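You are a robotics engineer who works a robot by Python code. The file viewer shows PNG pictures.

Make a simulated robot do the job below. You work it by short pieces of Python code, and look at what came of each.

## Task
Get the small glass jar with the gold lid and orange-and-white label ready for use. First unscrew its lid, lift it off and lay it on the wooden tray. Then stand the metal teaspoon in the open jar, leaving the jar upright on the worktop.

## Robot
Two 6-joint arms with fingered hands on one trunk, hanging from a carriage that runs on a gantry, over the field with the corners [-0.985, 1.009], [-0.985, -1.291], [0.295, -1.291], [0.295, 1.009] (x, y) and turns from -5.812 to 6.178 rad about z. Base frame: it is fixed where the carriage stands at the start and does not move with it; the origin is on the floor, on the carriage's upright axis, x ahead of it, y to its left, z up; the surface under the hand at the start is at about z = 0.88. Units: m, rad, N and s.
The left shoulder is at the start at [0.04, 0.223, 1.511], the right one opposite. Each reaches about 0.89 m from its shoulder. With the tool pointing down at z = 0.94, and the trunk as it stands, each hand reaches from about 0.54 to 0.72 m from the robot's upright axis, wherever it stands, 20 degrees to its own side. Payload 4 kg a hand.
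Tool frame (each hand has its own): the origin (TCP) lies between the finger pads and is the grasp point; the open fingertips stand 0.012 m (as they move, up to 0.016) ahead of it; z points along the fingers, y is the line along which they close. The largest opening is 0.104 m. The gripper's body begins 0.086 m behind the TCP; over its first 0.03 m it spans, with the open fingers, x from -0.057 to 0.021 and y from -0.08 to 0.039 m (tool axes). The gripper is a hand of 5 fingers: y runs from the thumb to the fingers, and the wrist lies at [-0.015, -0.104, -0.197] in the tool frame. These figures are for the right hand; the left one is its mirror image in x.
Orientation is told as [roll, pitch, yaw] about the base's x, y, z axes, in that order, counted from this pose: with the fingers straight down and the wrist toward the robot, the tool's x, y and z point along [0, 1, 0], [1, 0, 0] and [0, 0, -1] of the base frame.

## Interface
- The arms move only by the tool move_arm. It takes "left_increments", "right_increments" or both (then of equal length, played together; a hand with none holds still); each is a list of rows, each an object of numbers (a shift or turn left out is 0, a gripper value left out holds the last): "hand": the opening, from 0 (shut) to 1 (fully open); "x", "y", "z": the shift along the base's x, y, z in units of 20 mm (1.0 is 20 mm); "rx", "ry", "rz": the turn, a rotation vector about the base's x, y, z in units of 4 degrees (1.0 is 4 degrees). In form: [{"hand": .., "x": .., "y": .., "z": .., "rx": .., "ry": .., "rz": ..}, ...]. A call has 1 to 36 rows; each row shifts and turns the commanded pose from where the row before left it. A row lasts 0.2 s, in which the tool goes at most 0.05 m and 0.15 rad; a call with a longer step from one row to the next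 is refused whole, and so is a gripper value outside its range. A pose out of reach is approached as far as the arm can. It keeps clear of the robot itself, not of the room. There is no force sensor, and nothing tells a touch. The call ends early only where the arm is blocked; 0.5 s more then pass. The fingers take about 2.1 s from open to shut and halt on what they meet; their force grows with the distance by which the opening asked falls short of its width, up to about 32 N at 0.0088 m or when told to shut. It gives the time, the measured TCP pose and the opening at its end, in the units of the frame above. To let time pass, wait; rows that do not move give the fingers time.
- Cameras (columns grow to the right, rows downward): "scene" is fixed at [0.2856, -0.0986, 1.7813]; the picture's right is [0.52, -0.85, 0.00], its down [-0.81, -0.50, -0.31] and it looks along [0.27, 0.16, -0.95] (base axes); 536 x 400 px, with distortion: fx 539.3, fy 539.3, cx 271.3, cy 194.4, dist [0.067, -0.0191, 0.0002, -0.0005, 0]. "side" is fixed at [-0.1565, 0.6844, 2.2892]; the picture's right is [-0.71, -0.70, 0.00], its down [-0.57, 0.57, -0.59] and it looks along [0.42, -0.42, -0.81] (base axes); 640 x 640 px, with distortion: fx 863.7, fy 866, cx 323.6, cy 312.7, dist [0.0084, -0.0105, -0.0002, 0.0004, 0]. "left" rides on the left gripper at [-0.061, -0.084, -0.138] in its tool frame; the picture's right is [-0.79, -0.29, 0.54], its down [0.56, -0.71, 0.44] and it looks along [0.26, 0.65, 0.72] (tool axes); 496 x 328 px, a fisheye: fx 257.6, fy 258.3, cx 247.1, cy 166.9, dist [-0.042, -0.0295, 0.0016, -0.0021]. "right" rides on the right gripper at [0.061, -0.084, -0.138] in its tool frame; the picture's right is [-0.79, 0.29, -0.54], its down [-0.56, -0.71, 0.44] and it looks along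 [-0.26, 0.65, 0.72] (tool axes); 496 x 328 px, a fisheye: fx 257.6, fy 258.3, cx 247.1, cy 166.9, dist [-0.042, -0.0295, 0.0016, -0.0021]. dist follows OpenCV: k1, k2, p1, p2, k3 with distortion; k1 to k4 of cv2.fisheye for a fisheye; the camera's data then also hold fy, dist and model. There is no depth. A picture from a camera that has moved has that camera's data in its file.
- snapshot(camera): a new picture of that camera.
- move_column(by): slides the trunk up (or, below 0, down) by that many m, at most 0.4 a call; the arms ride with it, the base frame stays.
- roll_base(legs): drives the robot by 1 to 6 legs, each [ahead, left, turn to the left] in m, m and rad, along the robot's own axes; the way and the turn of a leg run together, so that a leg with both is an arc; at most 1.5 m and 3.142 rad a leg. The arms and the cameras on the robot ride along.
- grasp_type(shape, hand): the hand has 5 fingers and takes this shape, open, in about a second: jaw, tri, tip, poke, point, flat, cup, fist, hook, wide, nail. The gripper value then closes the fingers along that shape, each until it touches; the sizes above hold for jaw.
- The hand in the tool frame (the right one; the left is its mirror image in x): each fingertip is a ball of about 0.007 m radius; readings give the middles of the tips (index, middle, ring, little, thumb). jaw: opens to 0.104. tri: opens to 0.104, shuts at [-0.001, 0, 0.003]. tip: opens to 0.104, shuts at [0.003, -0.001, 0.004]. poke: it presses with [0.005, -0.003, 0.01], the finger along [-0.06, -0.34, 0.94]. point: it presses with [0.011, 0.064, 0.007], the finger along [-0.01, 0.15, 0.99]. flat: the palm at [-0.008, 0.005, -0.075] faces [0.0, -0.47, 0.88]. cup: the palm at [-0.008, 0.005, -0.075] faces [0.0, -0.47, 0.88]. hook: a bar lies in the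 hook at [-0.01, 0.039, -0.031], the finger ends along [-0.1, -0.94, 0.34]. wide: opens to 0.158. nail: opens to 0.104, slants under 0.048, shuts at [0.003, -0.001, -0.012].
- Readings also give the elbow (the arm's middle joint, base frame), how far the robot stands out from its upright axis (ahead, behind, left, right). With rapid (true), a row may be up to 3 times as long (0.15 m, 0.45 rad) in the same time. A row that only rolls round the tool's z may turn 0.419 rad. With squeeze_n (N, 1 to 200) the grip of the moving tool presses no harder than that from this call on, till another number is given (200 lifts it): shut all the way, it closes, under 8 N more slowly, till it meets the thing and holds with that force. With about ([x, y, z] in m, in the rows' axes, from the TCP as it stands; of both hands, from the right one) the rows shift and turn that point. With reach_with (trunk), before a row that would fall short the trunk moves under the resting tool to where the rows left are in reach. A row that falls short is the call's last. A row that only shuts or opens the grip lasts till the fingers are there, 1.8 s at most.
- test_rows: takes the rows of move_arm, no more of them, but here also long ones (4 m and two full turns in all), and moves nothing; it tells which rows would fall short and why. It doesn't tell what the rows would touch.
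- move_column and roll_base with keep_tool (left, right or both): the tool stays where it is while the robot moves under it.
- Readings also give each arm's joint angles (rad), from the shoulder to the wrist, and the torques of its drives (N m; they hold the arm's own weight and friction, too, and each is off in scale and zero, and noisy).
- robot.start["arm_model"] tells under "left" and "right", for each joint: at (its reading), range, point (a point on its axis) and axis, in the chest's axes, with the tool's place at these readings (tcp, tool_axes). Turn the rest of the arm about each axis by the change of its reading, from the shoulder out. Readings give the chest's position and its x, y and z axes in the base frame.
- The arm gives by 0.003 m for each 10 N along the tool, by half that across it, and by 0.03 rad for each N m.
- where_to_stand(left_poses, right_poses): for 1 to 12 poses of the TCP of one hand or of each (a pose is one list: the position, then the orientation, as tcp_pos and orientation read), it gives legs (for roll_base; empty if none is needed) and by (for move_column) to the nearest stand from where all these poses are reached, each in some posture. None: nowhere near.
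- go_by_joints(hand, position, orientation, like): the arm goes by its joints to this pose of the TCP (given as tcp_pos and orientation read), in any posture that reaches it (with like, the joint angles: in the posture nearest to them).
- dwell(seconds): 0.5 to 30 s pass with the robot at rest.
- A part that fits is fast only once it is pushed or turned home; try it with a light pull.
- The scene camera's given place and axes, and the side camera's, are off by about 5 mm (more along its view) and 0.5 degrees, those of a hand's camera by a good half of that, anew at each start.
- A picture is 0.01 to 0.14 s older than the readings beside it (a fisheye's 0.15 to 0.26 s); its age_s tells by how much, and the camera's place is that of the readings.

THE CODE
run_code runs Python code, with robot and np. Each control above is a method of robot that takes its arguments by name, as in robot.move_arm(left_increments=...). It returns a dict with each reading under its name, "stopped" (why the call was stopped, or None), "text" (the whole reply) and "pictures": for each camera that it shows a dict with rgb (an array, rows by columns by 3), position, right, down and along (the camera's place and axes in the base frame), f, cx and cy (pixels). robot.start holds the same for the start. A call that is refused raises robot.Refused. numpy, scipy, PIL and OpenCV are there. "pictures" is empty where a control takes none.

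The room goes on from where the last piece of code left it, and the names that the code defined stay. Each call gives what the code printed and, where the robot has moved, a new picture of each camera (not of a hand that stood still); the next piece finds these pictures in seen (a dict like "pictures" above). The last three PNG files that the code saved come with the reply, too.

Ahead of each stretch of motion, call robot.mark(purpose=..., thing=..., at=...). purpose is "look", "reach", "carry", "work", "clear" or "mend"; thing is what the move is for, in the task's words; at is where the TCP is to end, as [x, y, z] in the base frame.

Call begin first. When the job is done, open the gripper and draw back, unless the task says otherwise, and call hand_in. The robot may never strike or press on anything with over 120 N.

Request:
begin()

```text
The code runs in /workdir/runs/start0.
t: 0.0
left_tcp_pos: [0.5855, 0.2119, 0.9809]
left_orientation: [-0.001, 0.0, -0.002]
left_width: 0.1038
left_shape: jaw
left_fingertips: [[-0.0105, 0.0573, 0.0028], [0.0096, 0.0586, 0.0032], [0.0307, 0.059, -0.0003], [0.0545, 0.0549, -0.0186], [-0.0007, -0.0597, 0.0022]]
left_joint angles: [0.3, -0.129, 0.0, 1.311, -0.148, -0.967, 0.04]
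left_joint torques: [14.39, -1.25, -0.02, 7.14, -0.81, 0.79, 0.16]
left_elbow: [0.1683, 0.1806, 1.194]
right_tcp_pos: [0.5987, -0.1764, 0.9797]
right_orientation: [0.0, 0.001, 0.0]
right_width: 0.1038
right_shape: jaw
right_fingertips: [[0.0113, 0.0584, 0.0029], [-0.0101, 0.0593, 0.0045], [-0.0307, 0.0598, -0.0005], [-0.0557, 0.0546, -0.0177], [0.0002, -0.0592, 0.0015]]
right_joint angles: [0.34, -0.201, 0.0, 1.229, -0.239, -0.932, 0.084]
right_joint torques: [9.07, -3.63, 0.32, 10.75, -0.8, 1.07, -0.09]
right_elbow: [0.1815, -0.1524, 1.2048]
trunk travel left (down, up): [-0.684, 0.116]
robot x, y, heading: [0.002, -0.0013, 0.004]
stands out: [0.673, 0.094, 0.285, 0.288]
chest position: [0.0002, 0.0007, 1.5122]
chest axes: [[1.0, 0.0, 0.0], [0.0, 1.0, 0.0], [0.0, 0.0, 1.0]]
at 0 s; pictures: scene, right, left, side
```

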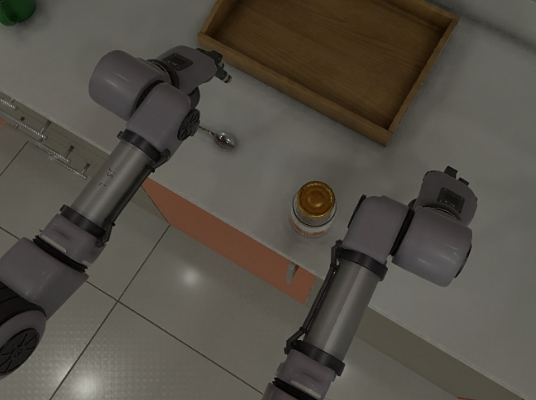

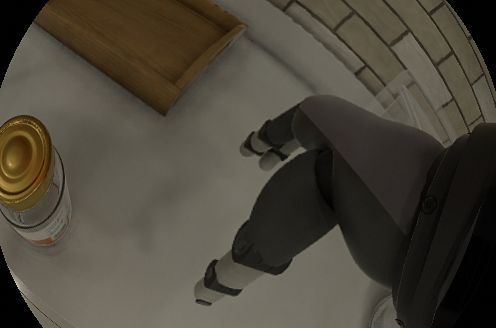

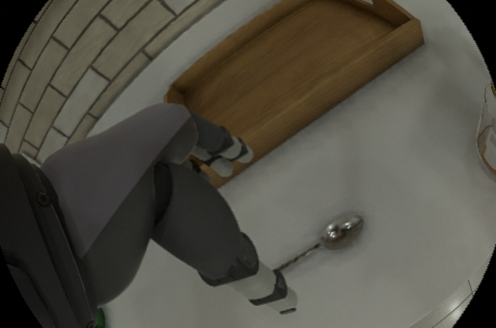

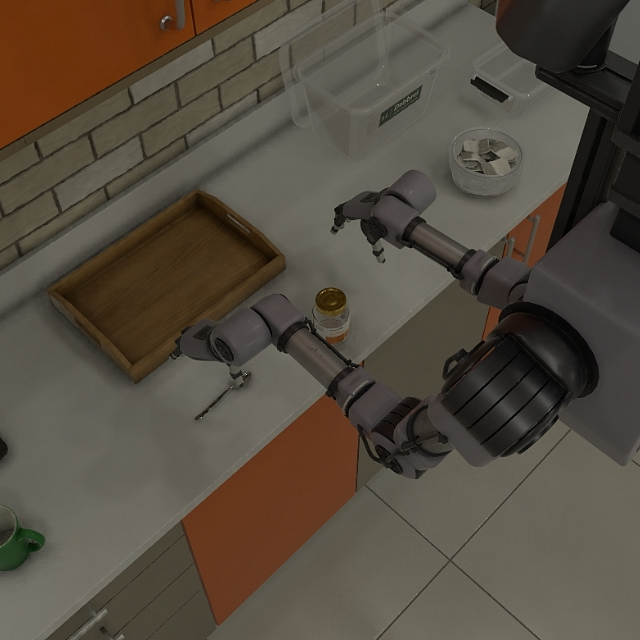

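```python
import json, cv2
from PIL import Image
s=robot.start
print(s.keys())
for k,v in s['pictures'].items():
    print(k,{a:(b if a!='rgb' else b.shape) for a,b in v.items()})
print(s['arm_model'])
def save(img,name,box=None,scale=3):
    im=Image.fromarray(np.asarray(img).astype(np.uint8))
    if box: im=im.crop(box)
    im=im.resize((int(im.width*scale),int(im.height*scale)),Image.BICUBIC)
    im.save(name)
P=s['pictures']
save(P['scene']['rgb'],'a.png',(180,100,380,280),5)
save(P['side']['rgb'],'b.png',(170,260,390,440),5)
save(P['right']['rgb'],'c.png',(0,80,160,280),5)
```

```text
dict_keys(['stopped', 'text', 't', 'left_tcp_pos', 'left_orientation', 'left_width', 'left_shape', 'left_fingertips', 'left_joint angles', 'left_joint torques', 'left_elbow', 'right_tcp_pos', 'right_orientation', 'right_width', 'right_shape', 'right_fingertips', 'right_joint angles', 'right_joint torques', 'right_elbow', 'trunk travel left (down, up)', 'robot x, y, heading', 'stands out', 'chest position', 'chest axes', 'pictures', 'arm_model'])
scene {'position': array([ 0.2856, -0.0986,  1.7813]), 'right': array([ 0.5244, -0.8515,  0.    ]), 'down': array([-0.8087, -0.498 , -0.3129]), 'along': array([ 0.2664,  0.1641, -0.9498]), 'f': 539.3, 'cx': 271.3, 'cy': 194.4, 'fy': 539.3, 'dist': array([ 0.067 , -0.0191,  0.0002, -0.0005,  0.    ]), 'model': 'radial', 'age_s': 0.088, 'rgb': (400, 536, 3)}
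right {'position': array([ 0.5127, -0.1154,  1.1189]), 'right': array([ 0.2881, -0.7896,  0.5419]), 'down': array([-0.7055, -0.5576, -0.4375]), 'along': array([ 0.6476, -0.2563, -0.7176]), 'f': 257.6, 'cx': 247.1, 'cy': 166.9, 'fy': 258.3, 'dist': array([-0.042 , -0.0295,  0.0016, -0.0021]), 'model': 'fisheye', 'age_s': 0.215, 'rgb': (328, 496, 3)}
left {'position': array([0.501 , 0.1514, 1.1209]), 'right': array([-0.2892, -0.7889, -0.5421]), 'down': array([-0.7063,  0.5581, -0.4354]), 'along': array([ 0.6461,  0.257 , -0.7187]), 'f': 257.6, 'cx': 247.1, 'cy': 166.9, 'fy': 258.3, 'dist': array([-0.042 , -0.0295,  0.0016, -0.0021]), 'model': 'fisheye', 'age_s': 0.209, 'rgb': (328, 496, 3)}
side {'position': array([-0.1565,  0.6844,  2.2892]), 'right': array([-0.7107, -0.7035,  0.    ]), 'down': array([-0.5666,  0.5724, -0.5927]), 'along': array([ 0.417 , -0.4213, -0.8054]), 'f': 863.7, 'cx': 323.6, 'cy': 312.7, 'fy': 866.0, 'dist': array([ 0.0084, -0.0105, -0.0002,  0.0004,  0.    ]), 'model': 'radial', 'age_s': 0.11, 'rgb': (640, 640, 3)}
{'left': {'at': [0.29932, -0.12933, 0.0, 1.31022, -0.148, -0.96621, 0.04049], 'range': [[-1.15192, 2.96706], [-0.40143, 2.56563], [0.0, 0.0], [0.03491, 2.51327], [-2.86234, 2.86234], [-2.00713, 2.00713], [-3.00197, 3.00197]], 'point': [[0.04, 0.1524, 0.0], [0.04, 0.223, 0.0], [0.0702, 0.2097, -0.0978], [0.1696, 0.1786, -0.3171], [0.2694, 0.1715, -0.3431], [0.4811, 0.2271, -0.333], [0.5142, 0.2271, -0.3769]], 'axis': [[0.0, -1.0, 0.0], [0.9555, 0.0, 0.2949], [0.0, 0.0, 0.0], [-0.038, -0.9916, 0.1233], [-0.9986, 0.0332, -0.0408], [-0.0323, -0.9992, -0.0244], [-0.6019, 0.0, 0.7986]], 'slides': [False, False, False, False, False, False, False], 'tcp': [0.5856, 0.2121, -0.5303], 'tool_axes': [[0.0, 1.0, 0.0], [1.0, 0.0, 0.0], [0.0, 0.0, -1.0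]]}, 'right': {'at': [0.33982, -0.20054, 0.0, 1.22941, -0.23876, -0.93131, 0.08308], 'range': [[-1.15192, 2.96706], [-0.40143, 2.56563], [0.0, 0.0], [0.03491, 2.51327], [-2.86234, 2.86234], [-2.00713, 2.00713], [-3.00197, 3.00197]], 'point': [[0.04, -0.1523, 0.0], [0.04, -0.223, 0.0], [0.0737, -0.2024, -0.0954], [0.1809, -0.1544, -0.3078], [0.2793, -0.1422, -0.3371], [0.493, -0.1905, -0.333], [0.5261, -0.1905, -0.3769]], 'axis': [[0.0, -1.0, 0.0], [-0.9428, 0.0, -0.3333], [0.0, 0.0, 0.0], [0.0664, -0.98, -0.1878], [0.9978, 0.0667, 0.0047], [0.0664, -0.9966, 0.0498], [0.6018, 0.0002, -0.7986]], 'slides': [False, False, False, False, False, False, False], 'tcp': [0.5975, -0.1755, -0.5303], 'tool_axes': [[-0.0001, 1.0, 0.0001], [1.0, 0.0001, 0.0], [0.0, 0.0001, -1.0]]}}
at 0 s; pictures: a.png, b.png, c.png
```

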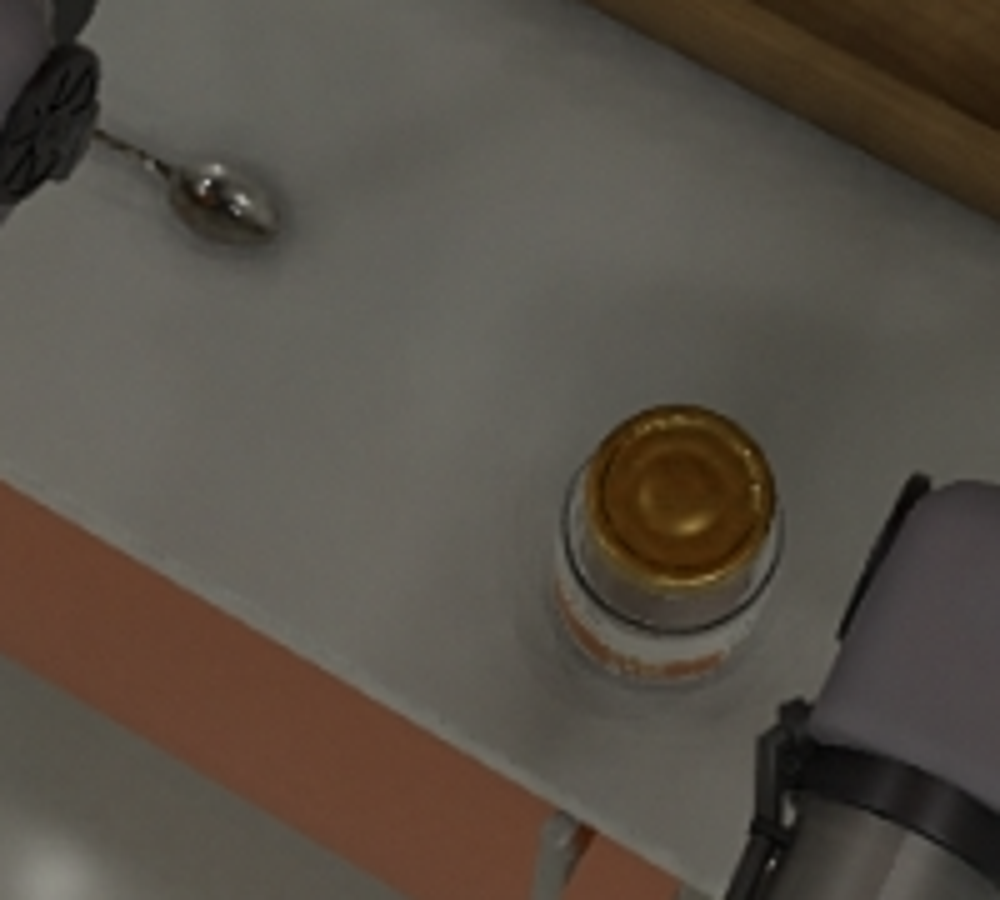

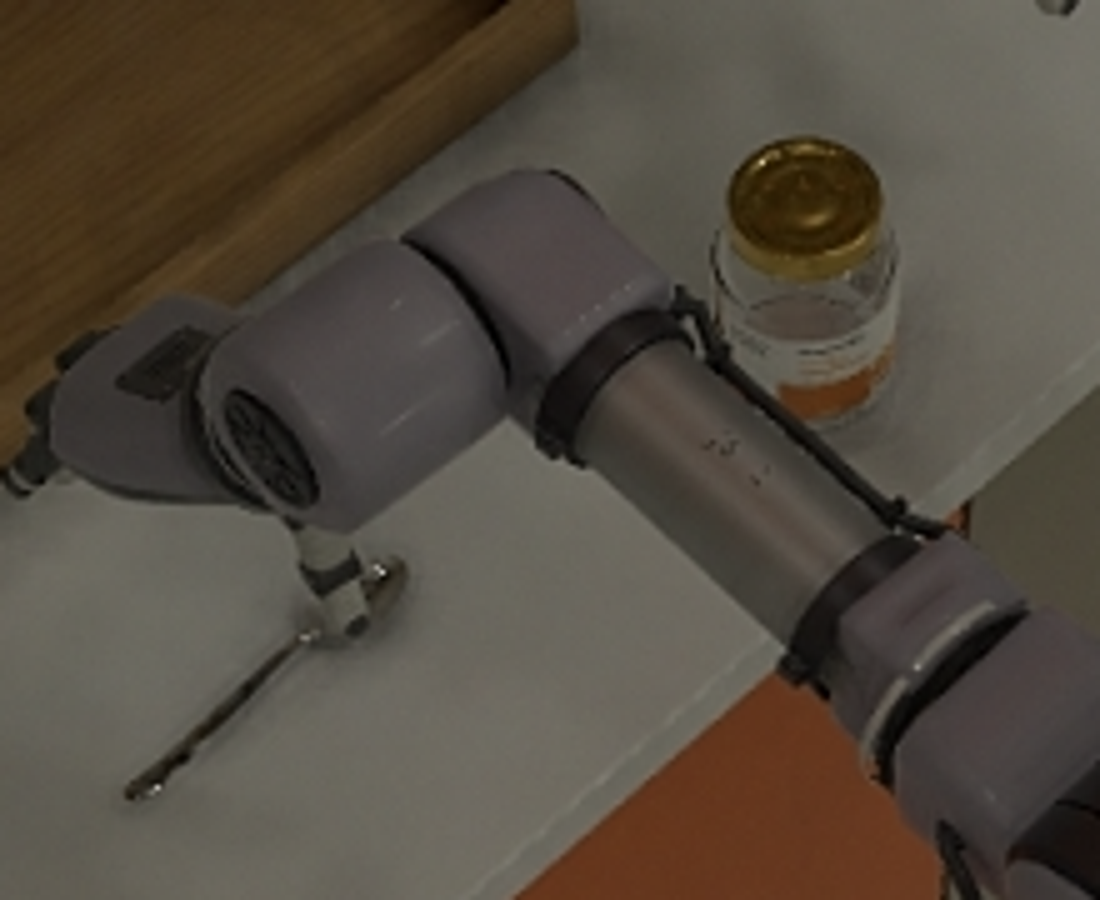

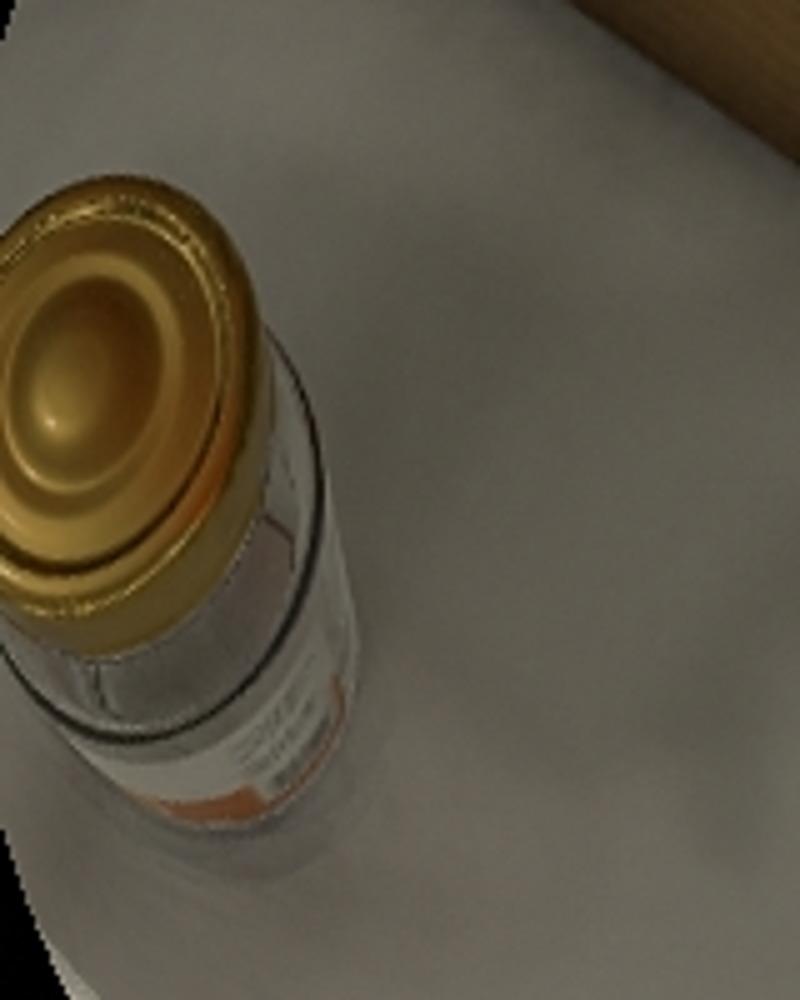

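```python
from scipy.spatial.transform import Rotation as Rot
from scipy.optimize import least_squares
def KD(c):
    return np.array([[c['f'],0,c['cx']],[0,c.get('fy',c['f']),c['cy']],[0,0,1.]]), np.array(c['dist'],float)
def Rc(c): return np.array([c['right'],c['down'],c['along']])
def ray(c,u,v):
    K,D=KD(c); p=np.array([[[u,v]]],float)
    if c['model']=='fisheye': n=cv2.fisheye.undistortPoints(p,K,D)[0,0]
    else: n=cv2.undistortPoints(p,K,D)[0,0]
    d=Rc(c).T@np.array([n[0],n[1],1]); return np.array(c['position']),d/np.linalg.norm(d)
def proj(c,X):
    X=np.atleast_2d(np.array(X,float)); K,D=KD(c)
    Xc=(X-c['position'])@Rc(c).T
    if c['model']=='fisheye':
        r=np.hypot(Xc[:,0],Xc[:,1]); th=np.arctan2(r,Xc[:,2])
        td=th*(1+D[0]*th**2+D[1]*th**4+D[2]*th**6+D[3]*th**8)
        return np.c_[K[0,0]*td*Xc[:,0]/r+K[0,2],K[1,1]*td*Xc[:,1]/r+K[1,2]]
    return cv2.projectPoints(Xc.reshape(-1,1,3),np.zeros(3),np.zeros(3),K,D)[0].reshape(-1,2)
def onz(c,u,v,z):
    o,d=ray(c,u,v); return o+d*(z-o[2])/d[2]
def tri(obs):
    A=np.zeros((3,3));b=np.zeros(3);L=[]
    for c,u,v in obs:
        o,d=ray(c,u,v);M=np.eye(3)-np.outer(d,d);A+=M;b+=M@o;L.append((o,M))
    X=np.linalg.solve(A,b); return X,[round(float(np.linalg.norm(M@(X-o))),4) for o,M in L]
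np.set_printoptions(precision=4,suppress=True)
P0=s['pictures']
sc,sd,rr,ll=P0['scene'],P0['side'],P0['right'],P0['left']
print('lid',tri([(sc,180+682/5,100+493/5),(sd,170+805/5,260+194/5),(rr,88/5,80+385/5)]))
print('lid',tri([(sc,180+682/5,100+493/5),(sd,170+805/5,260+194/5)]))
def bright(img,g=0.6): return (255*(np.asarray(img)/255.)**g).astype(np.uint8)
save(bright(sc['rgb']),'a.png',None,2.5)
save(bright(sd['rgb']),'b.png',(20,160,400,460),3.5)
save(bright(ll['rgb']),'c.png',None,2.8)
```

```text
lid (array([ 0.538 , -0.0294,  0.9819]), [0.0061, 0.0056, 0.003])
lid (array([ 0.5328, -0.0263,  0.9924]), [0.0046, 0.0046])
at 0 s; pictures: a.png, b.png, c.png
```

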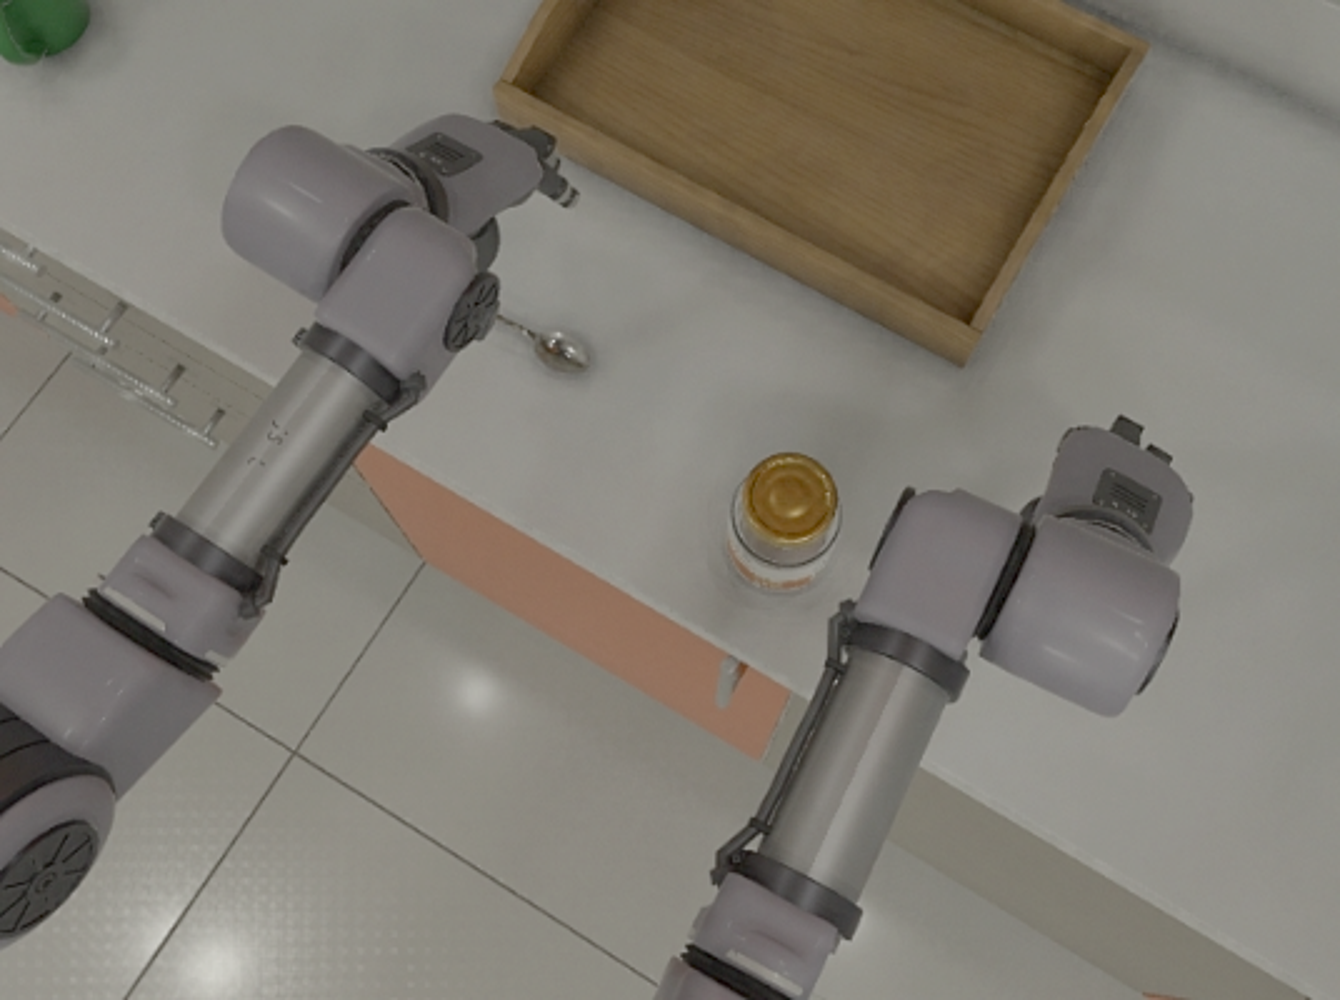

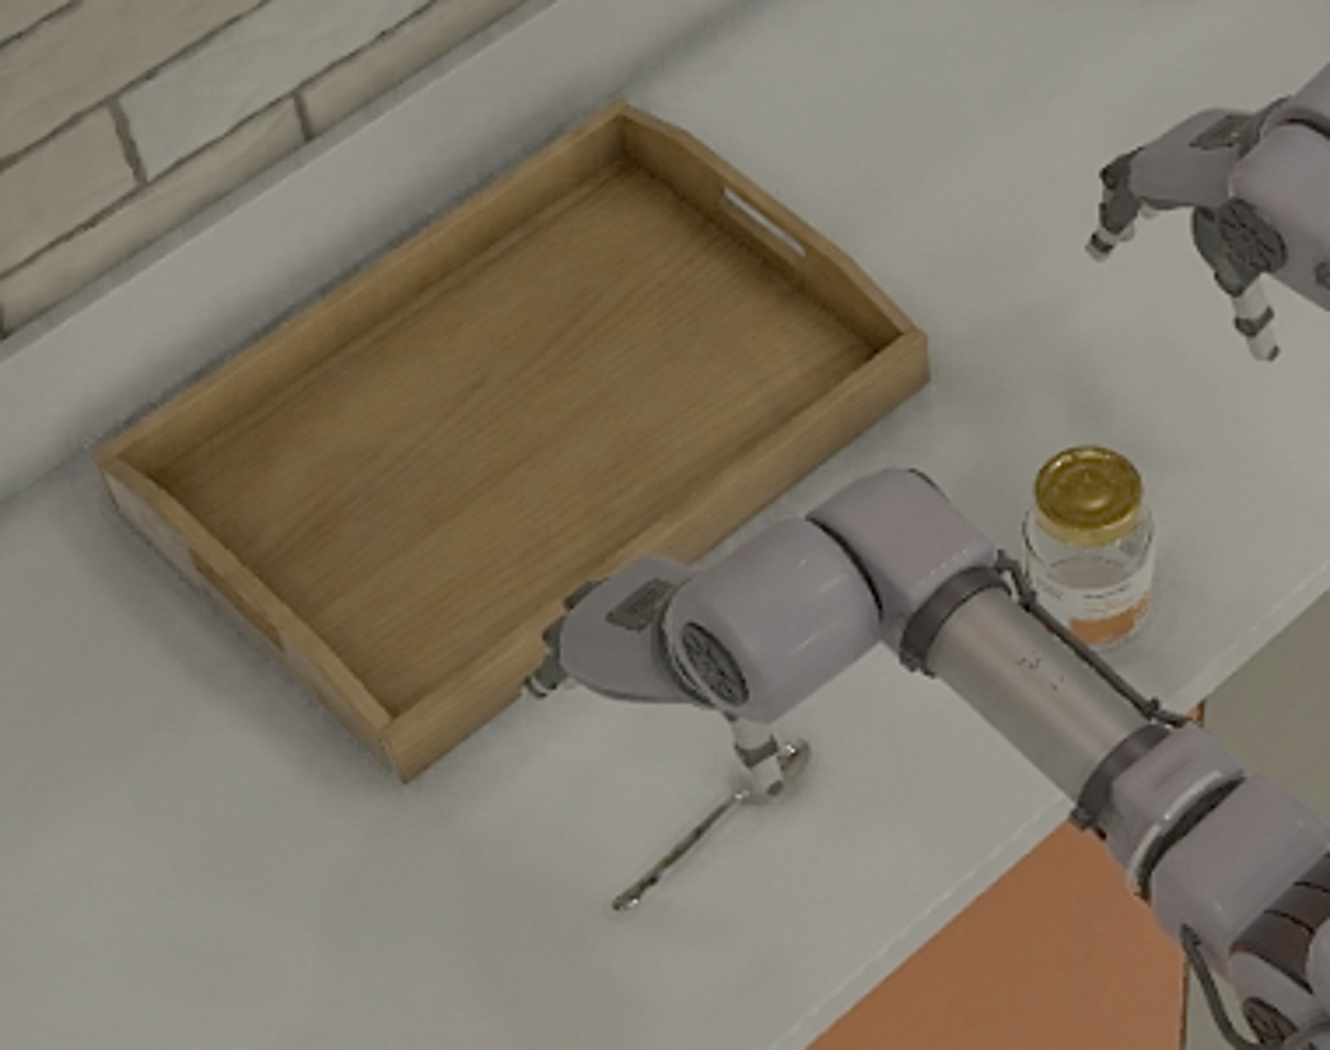

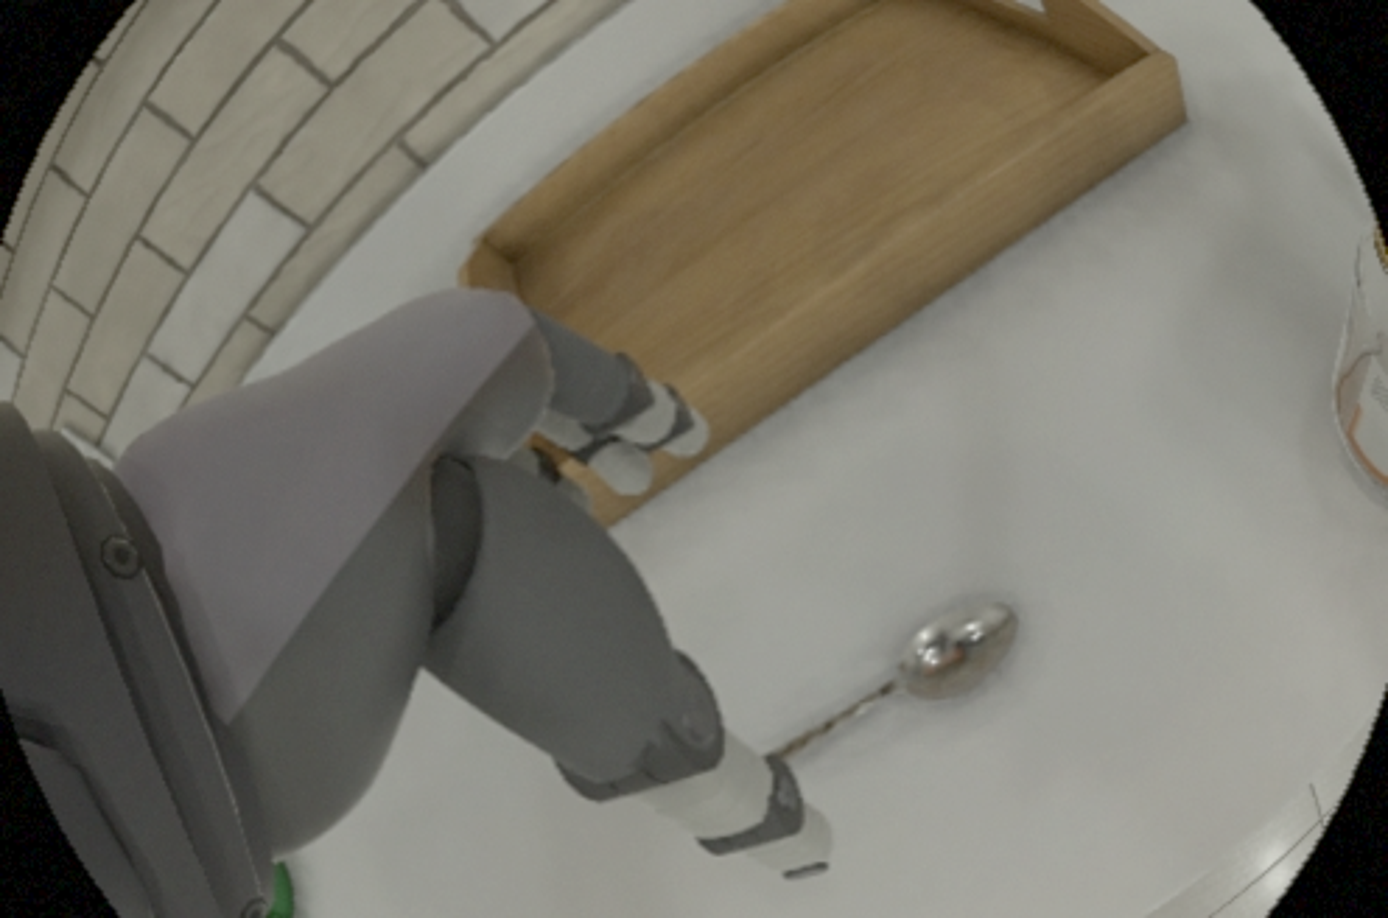

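```python
save(bright(rr['rgb']),'a.png',None,2.8)
save(bright(ll['rgb']),'b.png',(250,180,400,310),8)
save(bright(sd['rgb']),'c.png',(180,355,270,430),12)
```

```text
at 0 s; pictures: a.png, b.png, c.png
```

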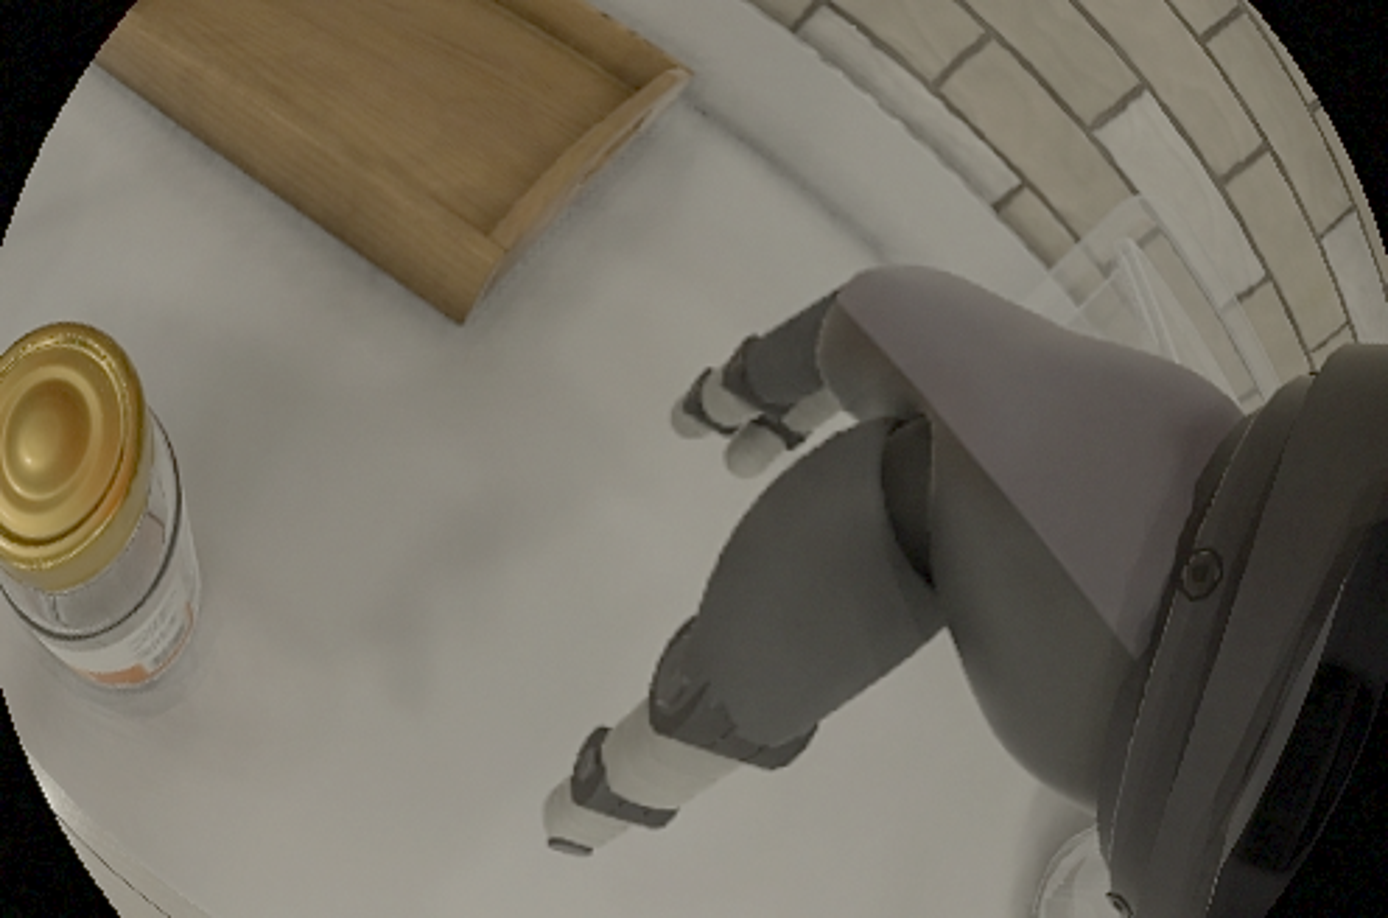

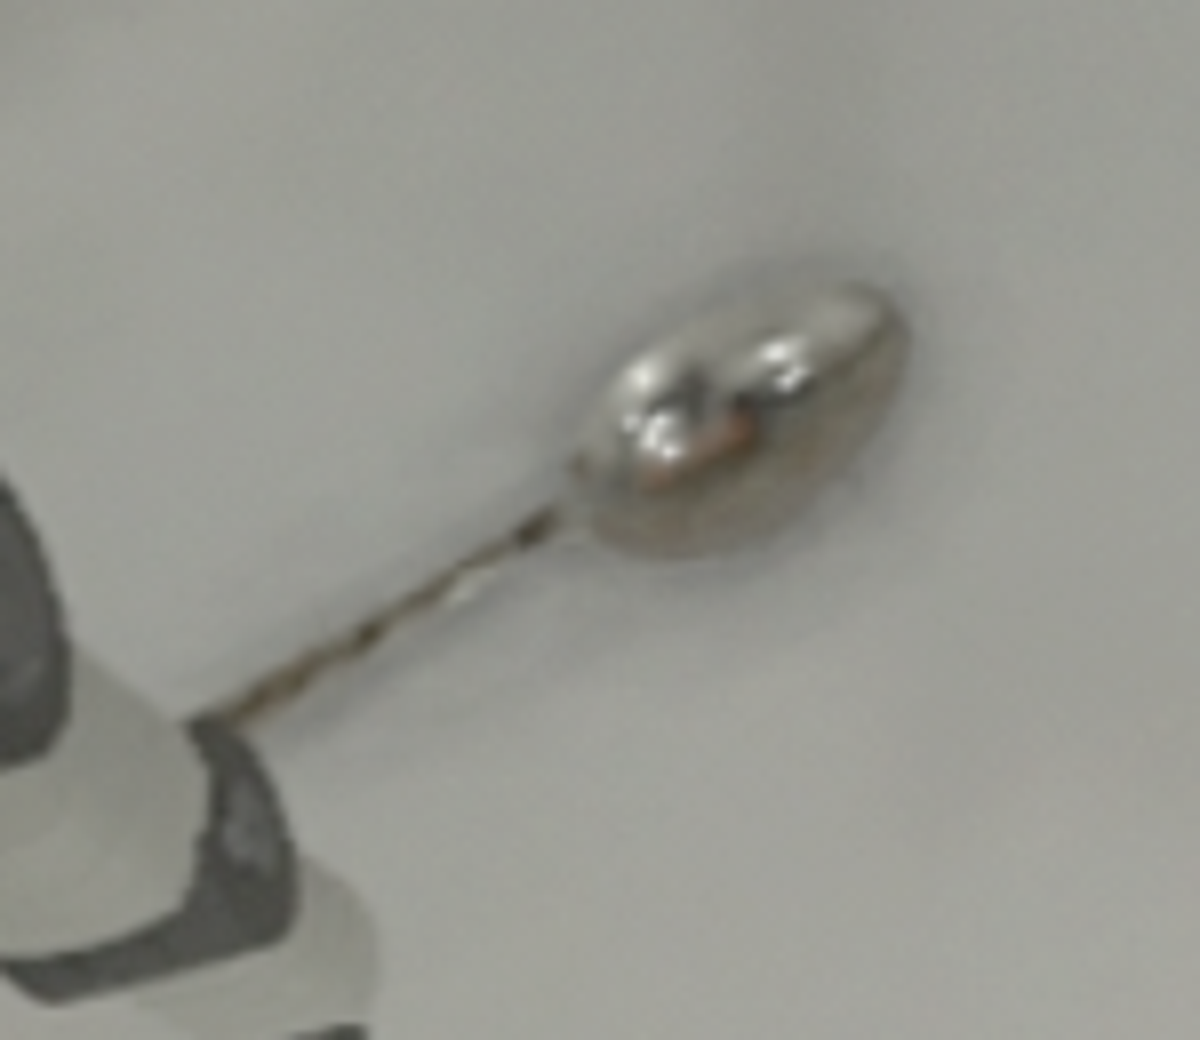

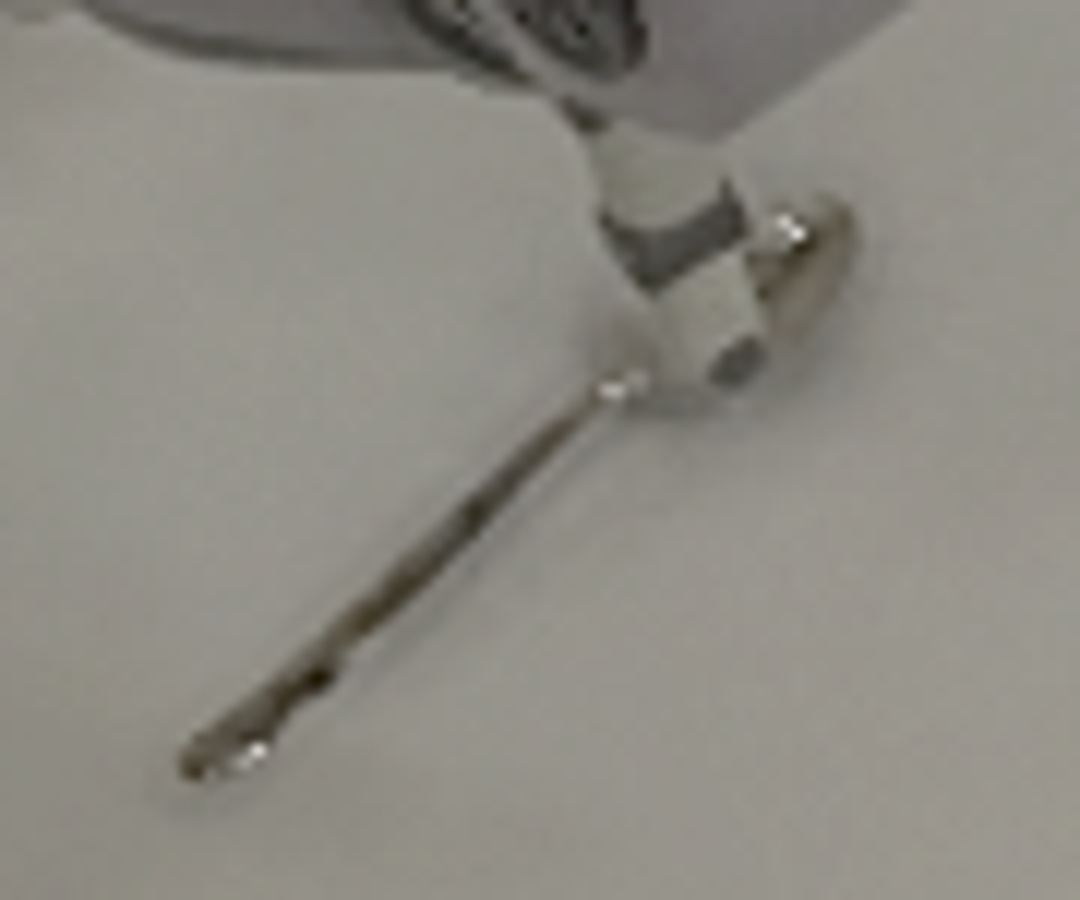

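```python
R0=np.array([[0,1,0],[1,0,0],[0,0,-1.]]).T
def Rtool(o): return Rot.from_euler('xyz',o).as_matrix()@R0
def rpy(R): return Rot.from_matrix(R@R0.T).as_euler('xyz')
def tips(st,h): return np.array(st[h+'_tcp_pos'])+np.array(st[h+'_fingertips'])@Rtool(st[h+'_orientation']).T
def px(u,v,k,o=(0,0)): return (o[0]+(u+.5)/k-.5,o[1]+(v+.5)/k-.5)
S=lambda u,v:px(u,v,2.5); Dd=lambda u,v:px(u,v,3.5,(20,160)); H=lambda u,v:px(u,v,2.8)
feat={
'NRb':{'scene':S(963,367),'side':Dd(930,381),'left':H(1187,120),'right':H(462,324)},
'NRt':{'scene':S(979,333),'side':Dd(927,335),'left':H(1174,58),'right':H(503,252)},
'FRt':{'scene':S(1148,46),'side':Dd(624,100),'right':H(692,71)},
'NLt':{'scene':S(497,82),'side':Dd(385,727)},
'NLb':{'scene':S(500,112),'side':Dd(405,783)},
'FLt':{'side':Dd(94,455),'left':H(478,238)},
'spoontip':{'scene':S(589,363),'side':px(848,205,12,(180,355)),'left':px(897,305,8,(250,180))},
'neck':{'scene':px(170,172,5,(180,100)),'left':px(565,515,8,(250,180)),'side':px(625,385,12,(180,355))},
'lid':{'scene':px(682,492,5,(180,100)),'side':px(805,194,5,(170,260)),'right':px(88,385,5,(0,80))},
}
tl,tr=tips(s,'left'),tips(s,'right')
known=[('right',tr[4],H(575,818)),('right',tr[0],H(692,418)),('right',tr[1],H(750,452)),
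('left',tl[4],H(797,835)),('left',tl[0],H(684,432)),('left',tl[1],H(622,466)),
('side',tr[4],Dd(1264,347)),('side',tr[0],Dd(1098,249)),('side',tl[4],Dd(769,783)),('scene',tl[0],S(568,196))]
for c,X,uv in known: print(c,proj(P0[c],X)[0]-uv)
cams=['scene','side','left','right']
def adj(c,p):
    c=dict(c); R=Rot.from_rotvec(np.array(p[3:6])@Rc(c)).as_matrix()
    c['position']=c['position']+np.array(p[:3])@Rc(c)
    for k in('right','down','along'): c[k]=R@c[k]
    return c
names=list(feat)
x0=np.r_[np.zeros(24),np.concatenate([tri([(P0[c],*uv) for c,uv in feat[n].items()])[0] for n in names])]
def res(x):
    C={c:adj(P0[c],x[6*i:6*i+6]) for i,c in enumerate(cams)};r=[]
    for i,c in enumerate(cams):
        k=1 if i<2 else .6
        r+=list(x[6*i:6*i+3]/(k*np.array([.004,.004,.007])))+list(x[6*i+3:6*i+6]/(k*.007))
    for j,n in enumerate(names):
        for c,uv in feat[n].items(): r+=list((proj(C[c],x[24+3*j:27+3*j])[0]-uv)/(0.8 if c in('scene','side') else 1.2))
    for c,X,uv in known: r+=list((proj(C[c],X)[0]-uv)/(1.0 if c in('scene','side') else 2.5))
    r.append((x[24+2]-x[24+3*4+2])/.001)
    return np.array(r)
f=least_squares(res,x0,x_scale=.01);print(f.cost)
CP={c:f.x[6*i:6*i+6] for i,c in enumerate(cams)}
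print(CP)
cov=np.linalg.inv(f.jac.T@f.jac)
for j,n in enumerate(names): print(n,f.x[24+3*j:27+3*j],np.sqrt(np.diag(cov))[24+3*j:27+3*j])
```

```text
right [6.981  6.4963]
right [4.9826 3.116 ]
right [3.5119 5.8336]
left [1.429  2.2174]
left [-0.5294  0.3124]
left [2.4532 1.184 ]
side [-1.1732 -1.8301]
side [-0.2011 -1.6973]
side [-1.0941 -3.5133]
scene [3.8096 4.8668]
22.948971042627765
{'scene': array([ 0.0033,  0.0025, -0.0006, -0.0071,  0.0025,  0.0093]), 'side': array([ 0.0004,  0.0002,  0.0015,  0.0027, -0.0014,  0.0026]), 'left': array([ 0.    , -0.0002, -0.0015, -0.0013,  0.0003, -0.0063]), 'right': array([ 0.0026,  0.0026, -0.003 , -0.0032,  0.0009, -0.0003])}
NRb [ 0.7158 -0.0807  0.8821] [0.0021 0.0014 0.0028]
NRt [ 0.7206 -0.0807  0.9237] [0.0023 0.0013 0.0028]
FRt [ 0.9907 -0.0795  0.9239] [0.004  0.0018 0.0039]
NLt [0.7207 0.3147 0.9267] [0.0026 0.0016 0.0038]
NLb [0.7178 0.318  0.8823] [0.0023 0.0017 0.0029]
FLt [0.9955 0.3153 0.9207] [0.0045 0.0021 0.0043]
spoontip [0.5761 0.1485 0.8897] [0.0018 0.0011 0.0039]
neck [0.5763 0.1949 0.887 ] [0.0018 0.0012 0.0037]
lid [ 0.5367 -0.0334  0.9831] [0.0014 0.0012 0.0027]
at 0 s; pictures: none, as the robot has not moved
```

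```python
from PIL import ImageDraw
def C(pic,name): return adj(pic,CP[name])
def circ(x,y,z,r,n=72):
    a=np.linspace(0,2*np.pi,n); return np.c_[x+r*np.cos(a),y+r*np.sin(a),np.full(n,z)]
def overlay(c,curves,box,k,g=0.6,pts=()):
    im=Image.fromarray(bright(c['rgb'],g)).crop(box); im=im.resize((int(im.width*k),int(im.height*k)),Image.BICUBIC)
    d=ImageDraw.Draw(im)
    for cu in curves:
        p=(proj(c,cu)+.5-np.array(box[:2]))*k-.5
        for q in p: d.ellipse([q[0]-1,q[1]-1,q[0]+1,q[1]+1],fill=(0,255,255))
    for X in pts:
        q=(proj(c,X)[0]+.5-np.array(box[:2]))*k-.5
        d.ellipse([q[0]-4,q[1]-4,q[0]+4,q[1]+4],outline=(255,0,0))
    return im
def jarm(x,y): return [circ(x,y,.982,.0285),circ(x,y,.968,.0285),circ(x,y,.95,.0355),circ(x,y,.884,.034)]
m=jarm(.5367,-.0334)
overlay(C(sc,'scene'),m,(280,170,350,250),11).save('a.png')
overlay(C(sd,'side'),m,(300,280,365,355),12).save('b.png')
overlay(C(rr,'right'),m,(0,100,100,270),6).save('c.png')
print(onz(C(sd,'side'),*px(195,775,12,(180,355)),.884))
```

```text
[0.5734 0.2872 0.884 ]
at 0 s; pictures: a.png, b.png, c.png
```

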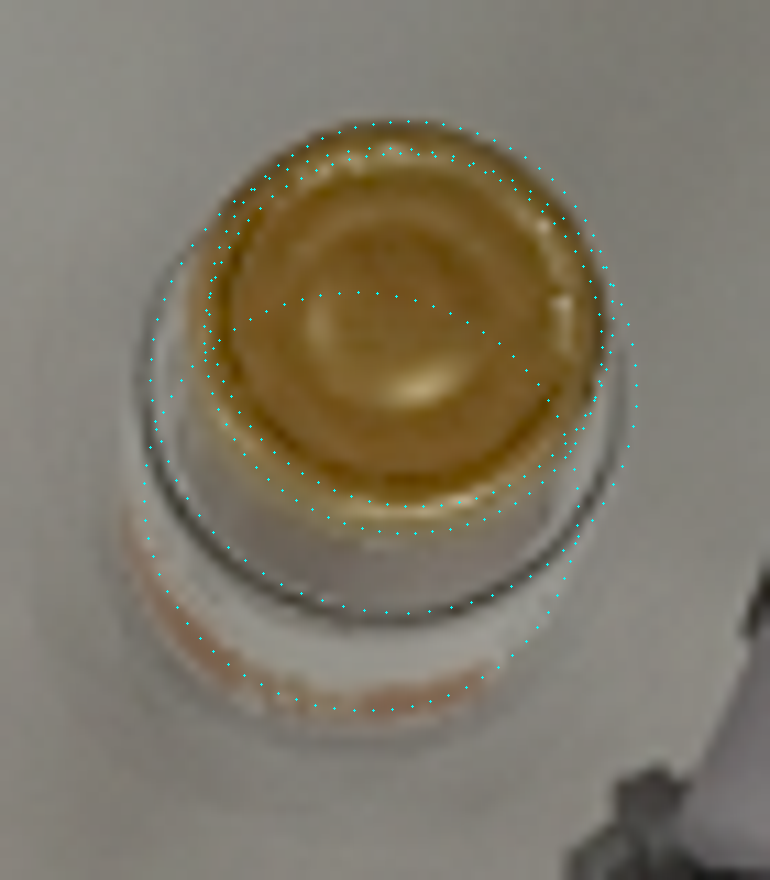

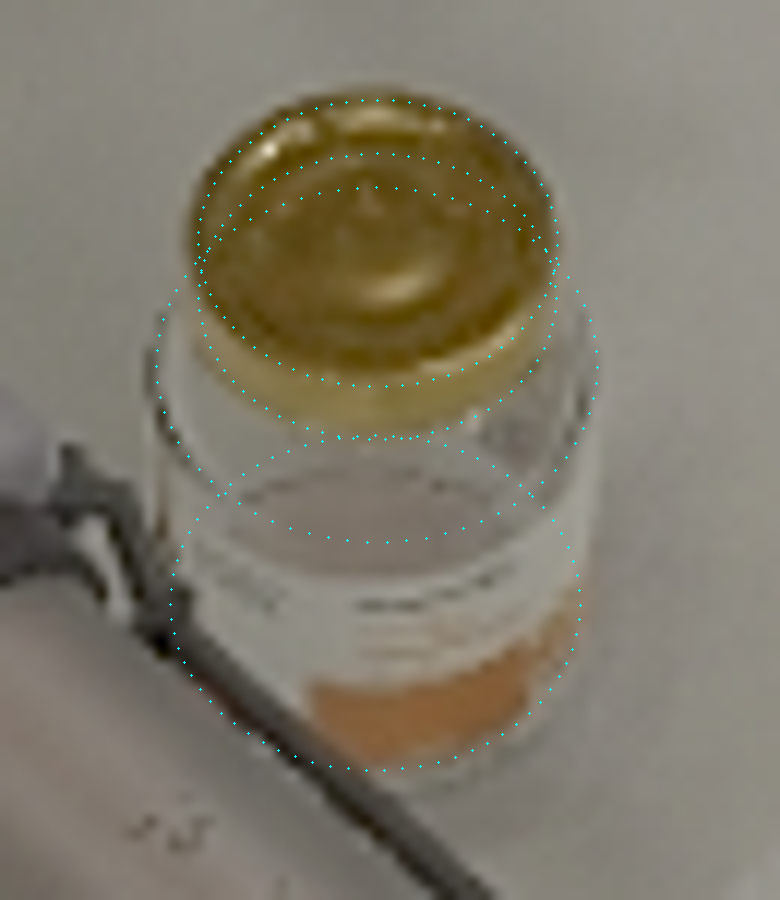

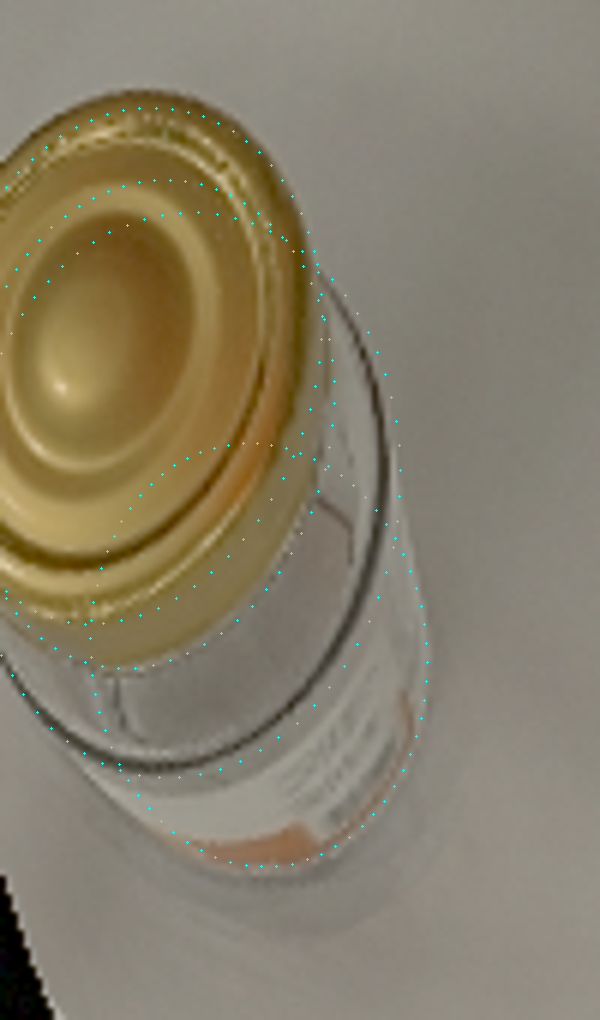

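```python
AM=s['arm_model']
def fk(h,q,chest=np.array([0,0,1.5112]),full=False):
    m=AM[h];R=np.eye(3);t=np.zeros(3);pts=[];axs=[]
    for i in range(7):
        p=np.array(m['point'][i]);a=np.array(m['axis'][i])
        pts.append(R@p+t+chest);axs.append(R@a)
        if i==2: continue
        Ri=Rot.from_rotvec(a/np.linalg.norm(a)*(q[i]-m['at'][i])).as_matrix()
        t=R@(p-Ri@p)+t;R=R@Ri
    P=R@np.array(m['tcp'])+t+chest;Rt=R@np.array(m['tool_axes']).T
    return (P,Rt,np.array(pts),np.array(axs)) if full else (P,Rt)
idx=[0,1,3,4,5,6]
def ik(h,P,R,q0=None,chest=np.array([0,0,1.5112])):
    m=AM[h];q=np.array(m['at'] if q0 is None else q0,float);rg=np.array(m['range'])
    for it in range(80):
        p,Rt,pts,axs=fk(h,q,chest,True)
        e=np.r_[P-p,.2*Rot.from_matrix(R@Rt.T).as_rotvec()]
        if np.linalg.norm(e)<2e-4: break
        J=np.array([np.r_[np.cross(axs[i],p-pts[i]),.2*axs[i]] for i in idx]).T
        dq=J.T@np.linalg.solve(J@J.T+1e-4*np.eye(6),e)
        dq*=min(1,.3/np.abs(dq).max())
        q[idx]+=dq;q=np.clip(q,rg[:,0],rg[:,1])
    return q,np.linalg.norm(e)
JAR=np.array([.5365,-.0325])
print('edge',onz(C(sc,'scene'),*S(600,578),.88),onz(C(sc,'scene'),*S(1100,868),.88),onz(C(sd,'side'),*Dd(1000,845),.88))
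for h in('left','right'):
  for dz in(-.1,0,.08):
    ch=np.array([0,0,1.5112+dz]);print(h,dz)
    out=[]
    for sg in(-1,1):
        q=None
        for y in range(0,271,15):
            q,e=ik(h,np.r_[JAR,.984],Rtool([0,0,np.radians(sg*y)]),q,ch)
            if e>1e-3: break
            last=(sg*y,q.round(2))
        print('  ',last)
```

```text
edge [0.4487 0.0597 0.88  ] [ 0.4531 -0.3142  0.88  ] [0.4578 0.1159 0.88  ]
left -0.1
Traceback (most recent call last):
  File "code6", line 37, in <module>
    print('  ',last)
               ^^^^
NameError: name 'last' is not defined
at 0 s; pictures: none, as the robot has not moved
```

```python
rng=np.random.default_rng(0)
def ikall(h,P,R,ch,n=12):
    rg=np.array(AM[h]['range']);sol=[]
    for k in range(n):
        q0=None if k==0 else rng.uniform(rg[:,0],rg[:,1])
        if k: q0[:4]=np.array(AM[h]['at'])[:4]+rng.normal(0,.3,4)*[1,1,0,1]
        q,e=ik(h,P,R,q0,ch)
        if e<1e-3 and not any(np.abs(q-z).max()<.05 for z in sol): sol.append(q)
    return sol
for dx in(0,-.08):
 for dz in(-.05,.08):
  ch=np.array([dx,0,1.5112+dz]);print('left',dx,dz)
  for y in range(-180,180,30):
    so=ikall('left',np.r_[JAR,.984],Rtool([0,0,np.radians(y)]),ch,4)
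    print('   ',y,[q.round(2).tolist() for q in so])
```

```text
left 0 -0.05
    -180 []
    -150 []
    -120 [[0.84, -0.37, 0.0, 0.62, 0.38, -1.65, -1.79]]
    -90 [[0.56, -0.4, 0.0, 1.1, 0.3, -1.56, -1.35]]
    -60 []
    -30 []
    0 []
    30 []
    60 []
    90 []
    120 []
    150 []
left 0 0.08
    -180 []
    -150 []
    -120 []
    -90 []
    -60 [[0.47, -0.37, 0.0, 0.8, 0.23, -0.91, -1.05], [0.49, -0.18, 0.0, 0.61, -2.61, 0.81, 1.84]]
    -30 []
    0 []
    30 []
    60 []
    90 []
    120 []
    150 []
left -0.08 -0.05
    -180 []
    -150 []
    -120 []
    -90 []
    -60 [[0.68, -0.38, 0.0, 0.88, 0.2, -1.16, -0.9], [0.7, -0.18, 0.0, 0.72, -2.7, 1.07, 2.04]]
    -30 []
    0 []
    30 []
    60 []
    90 []
    120 []
    150 []
left -0.08 0.08
    -180 []
    -150 []
    -120 []
    -90 []
    -60 []
    -30 []
    0 []
    30 []
    60 []
    90 []
    120 []
    150 []
at 0 s; pictures: none, as the robot has not moved
```

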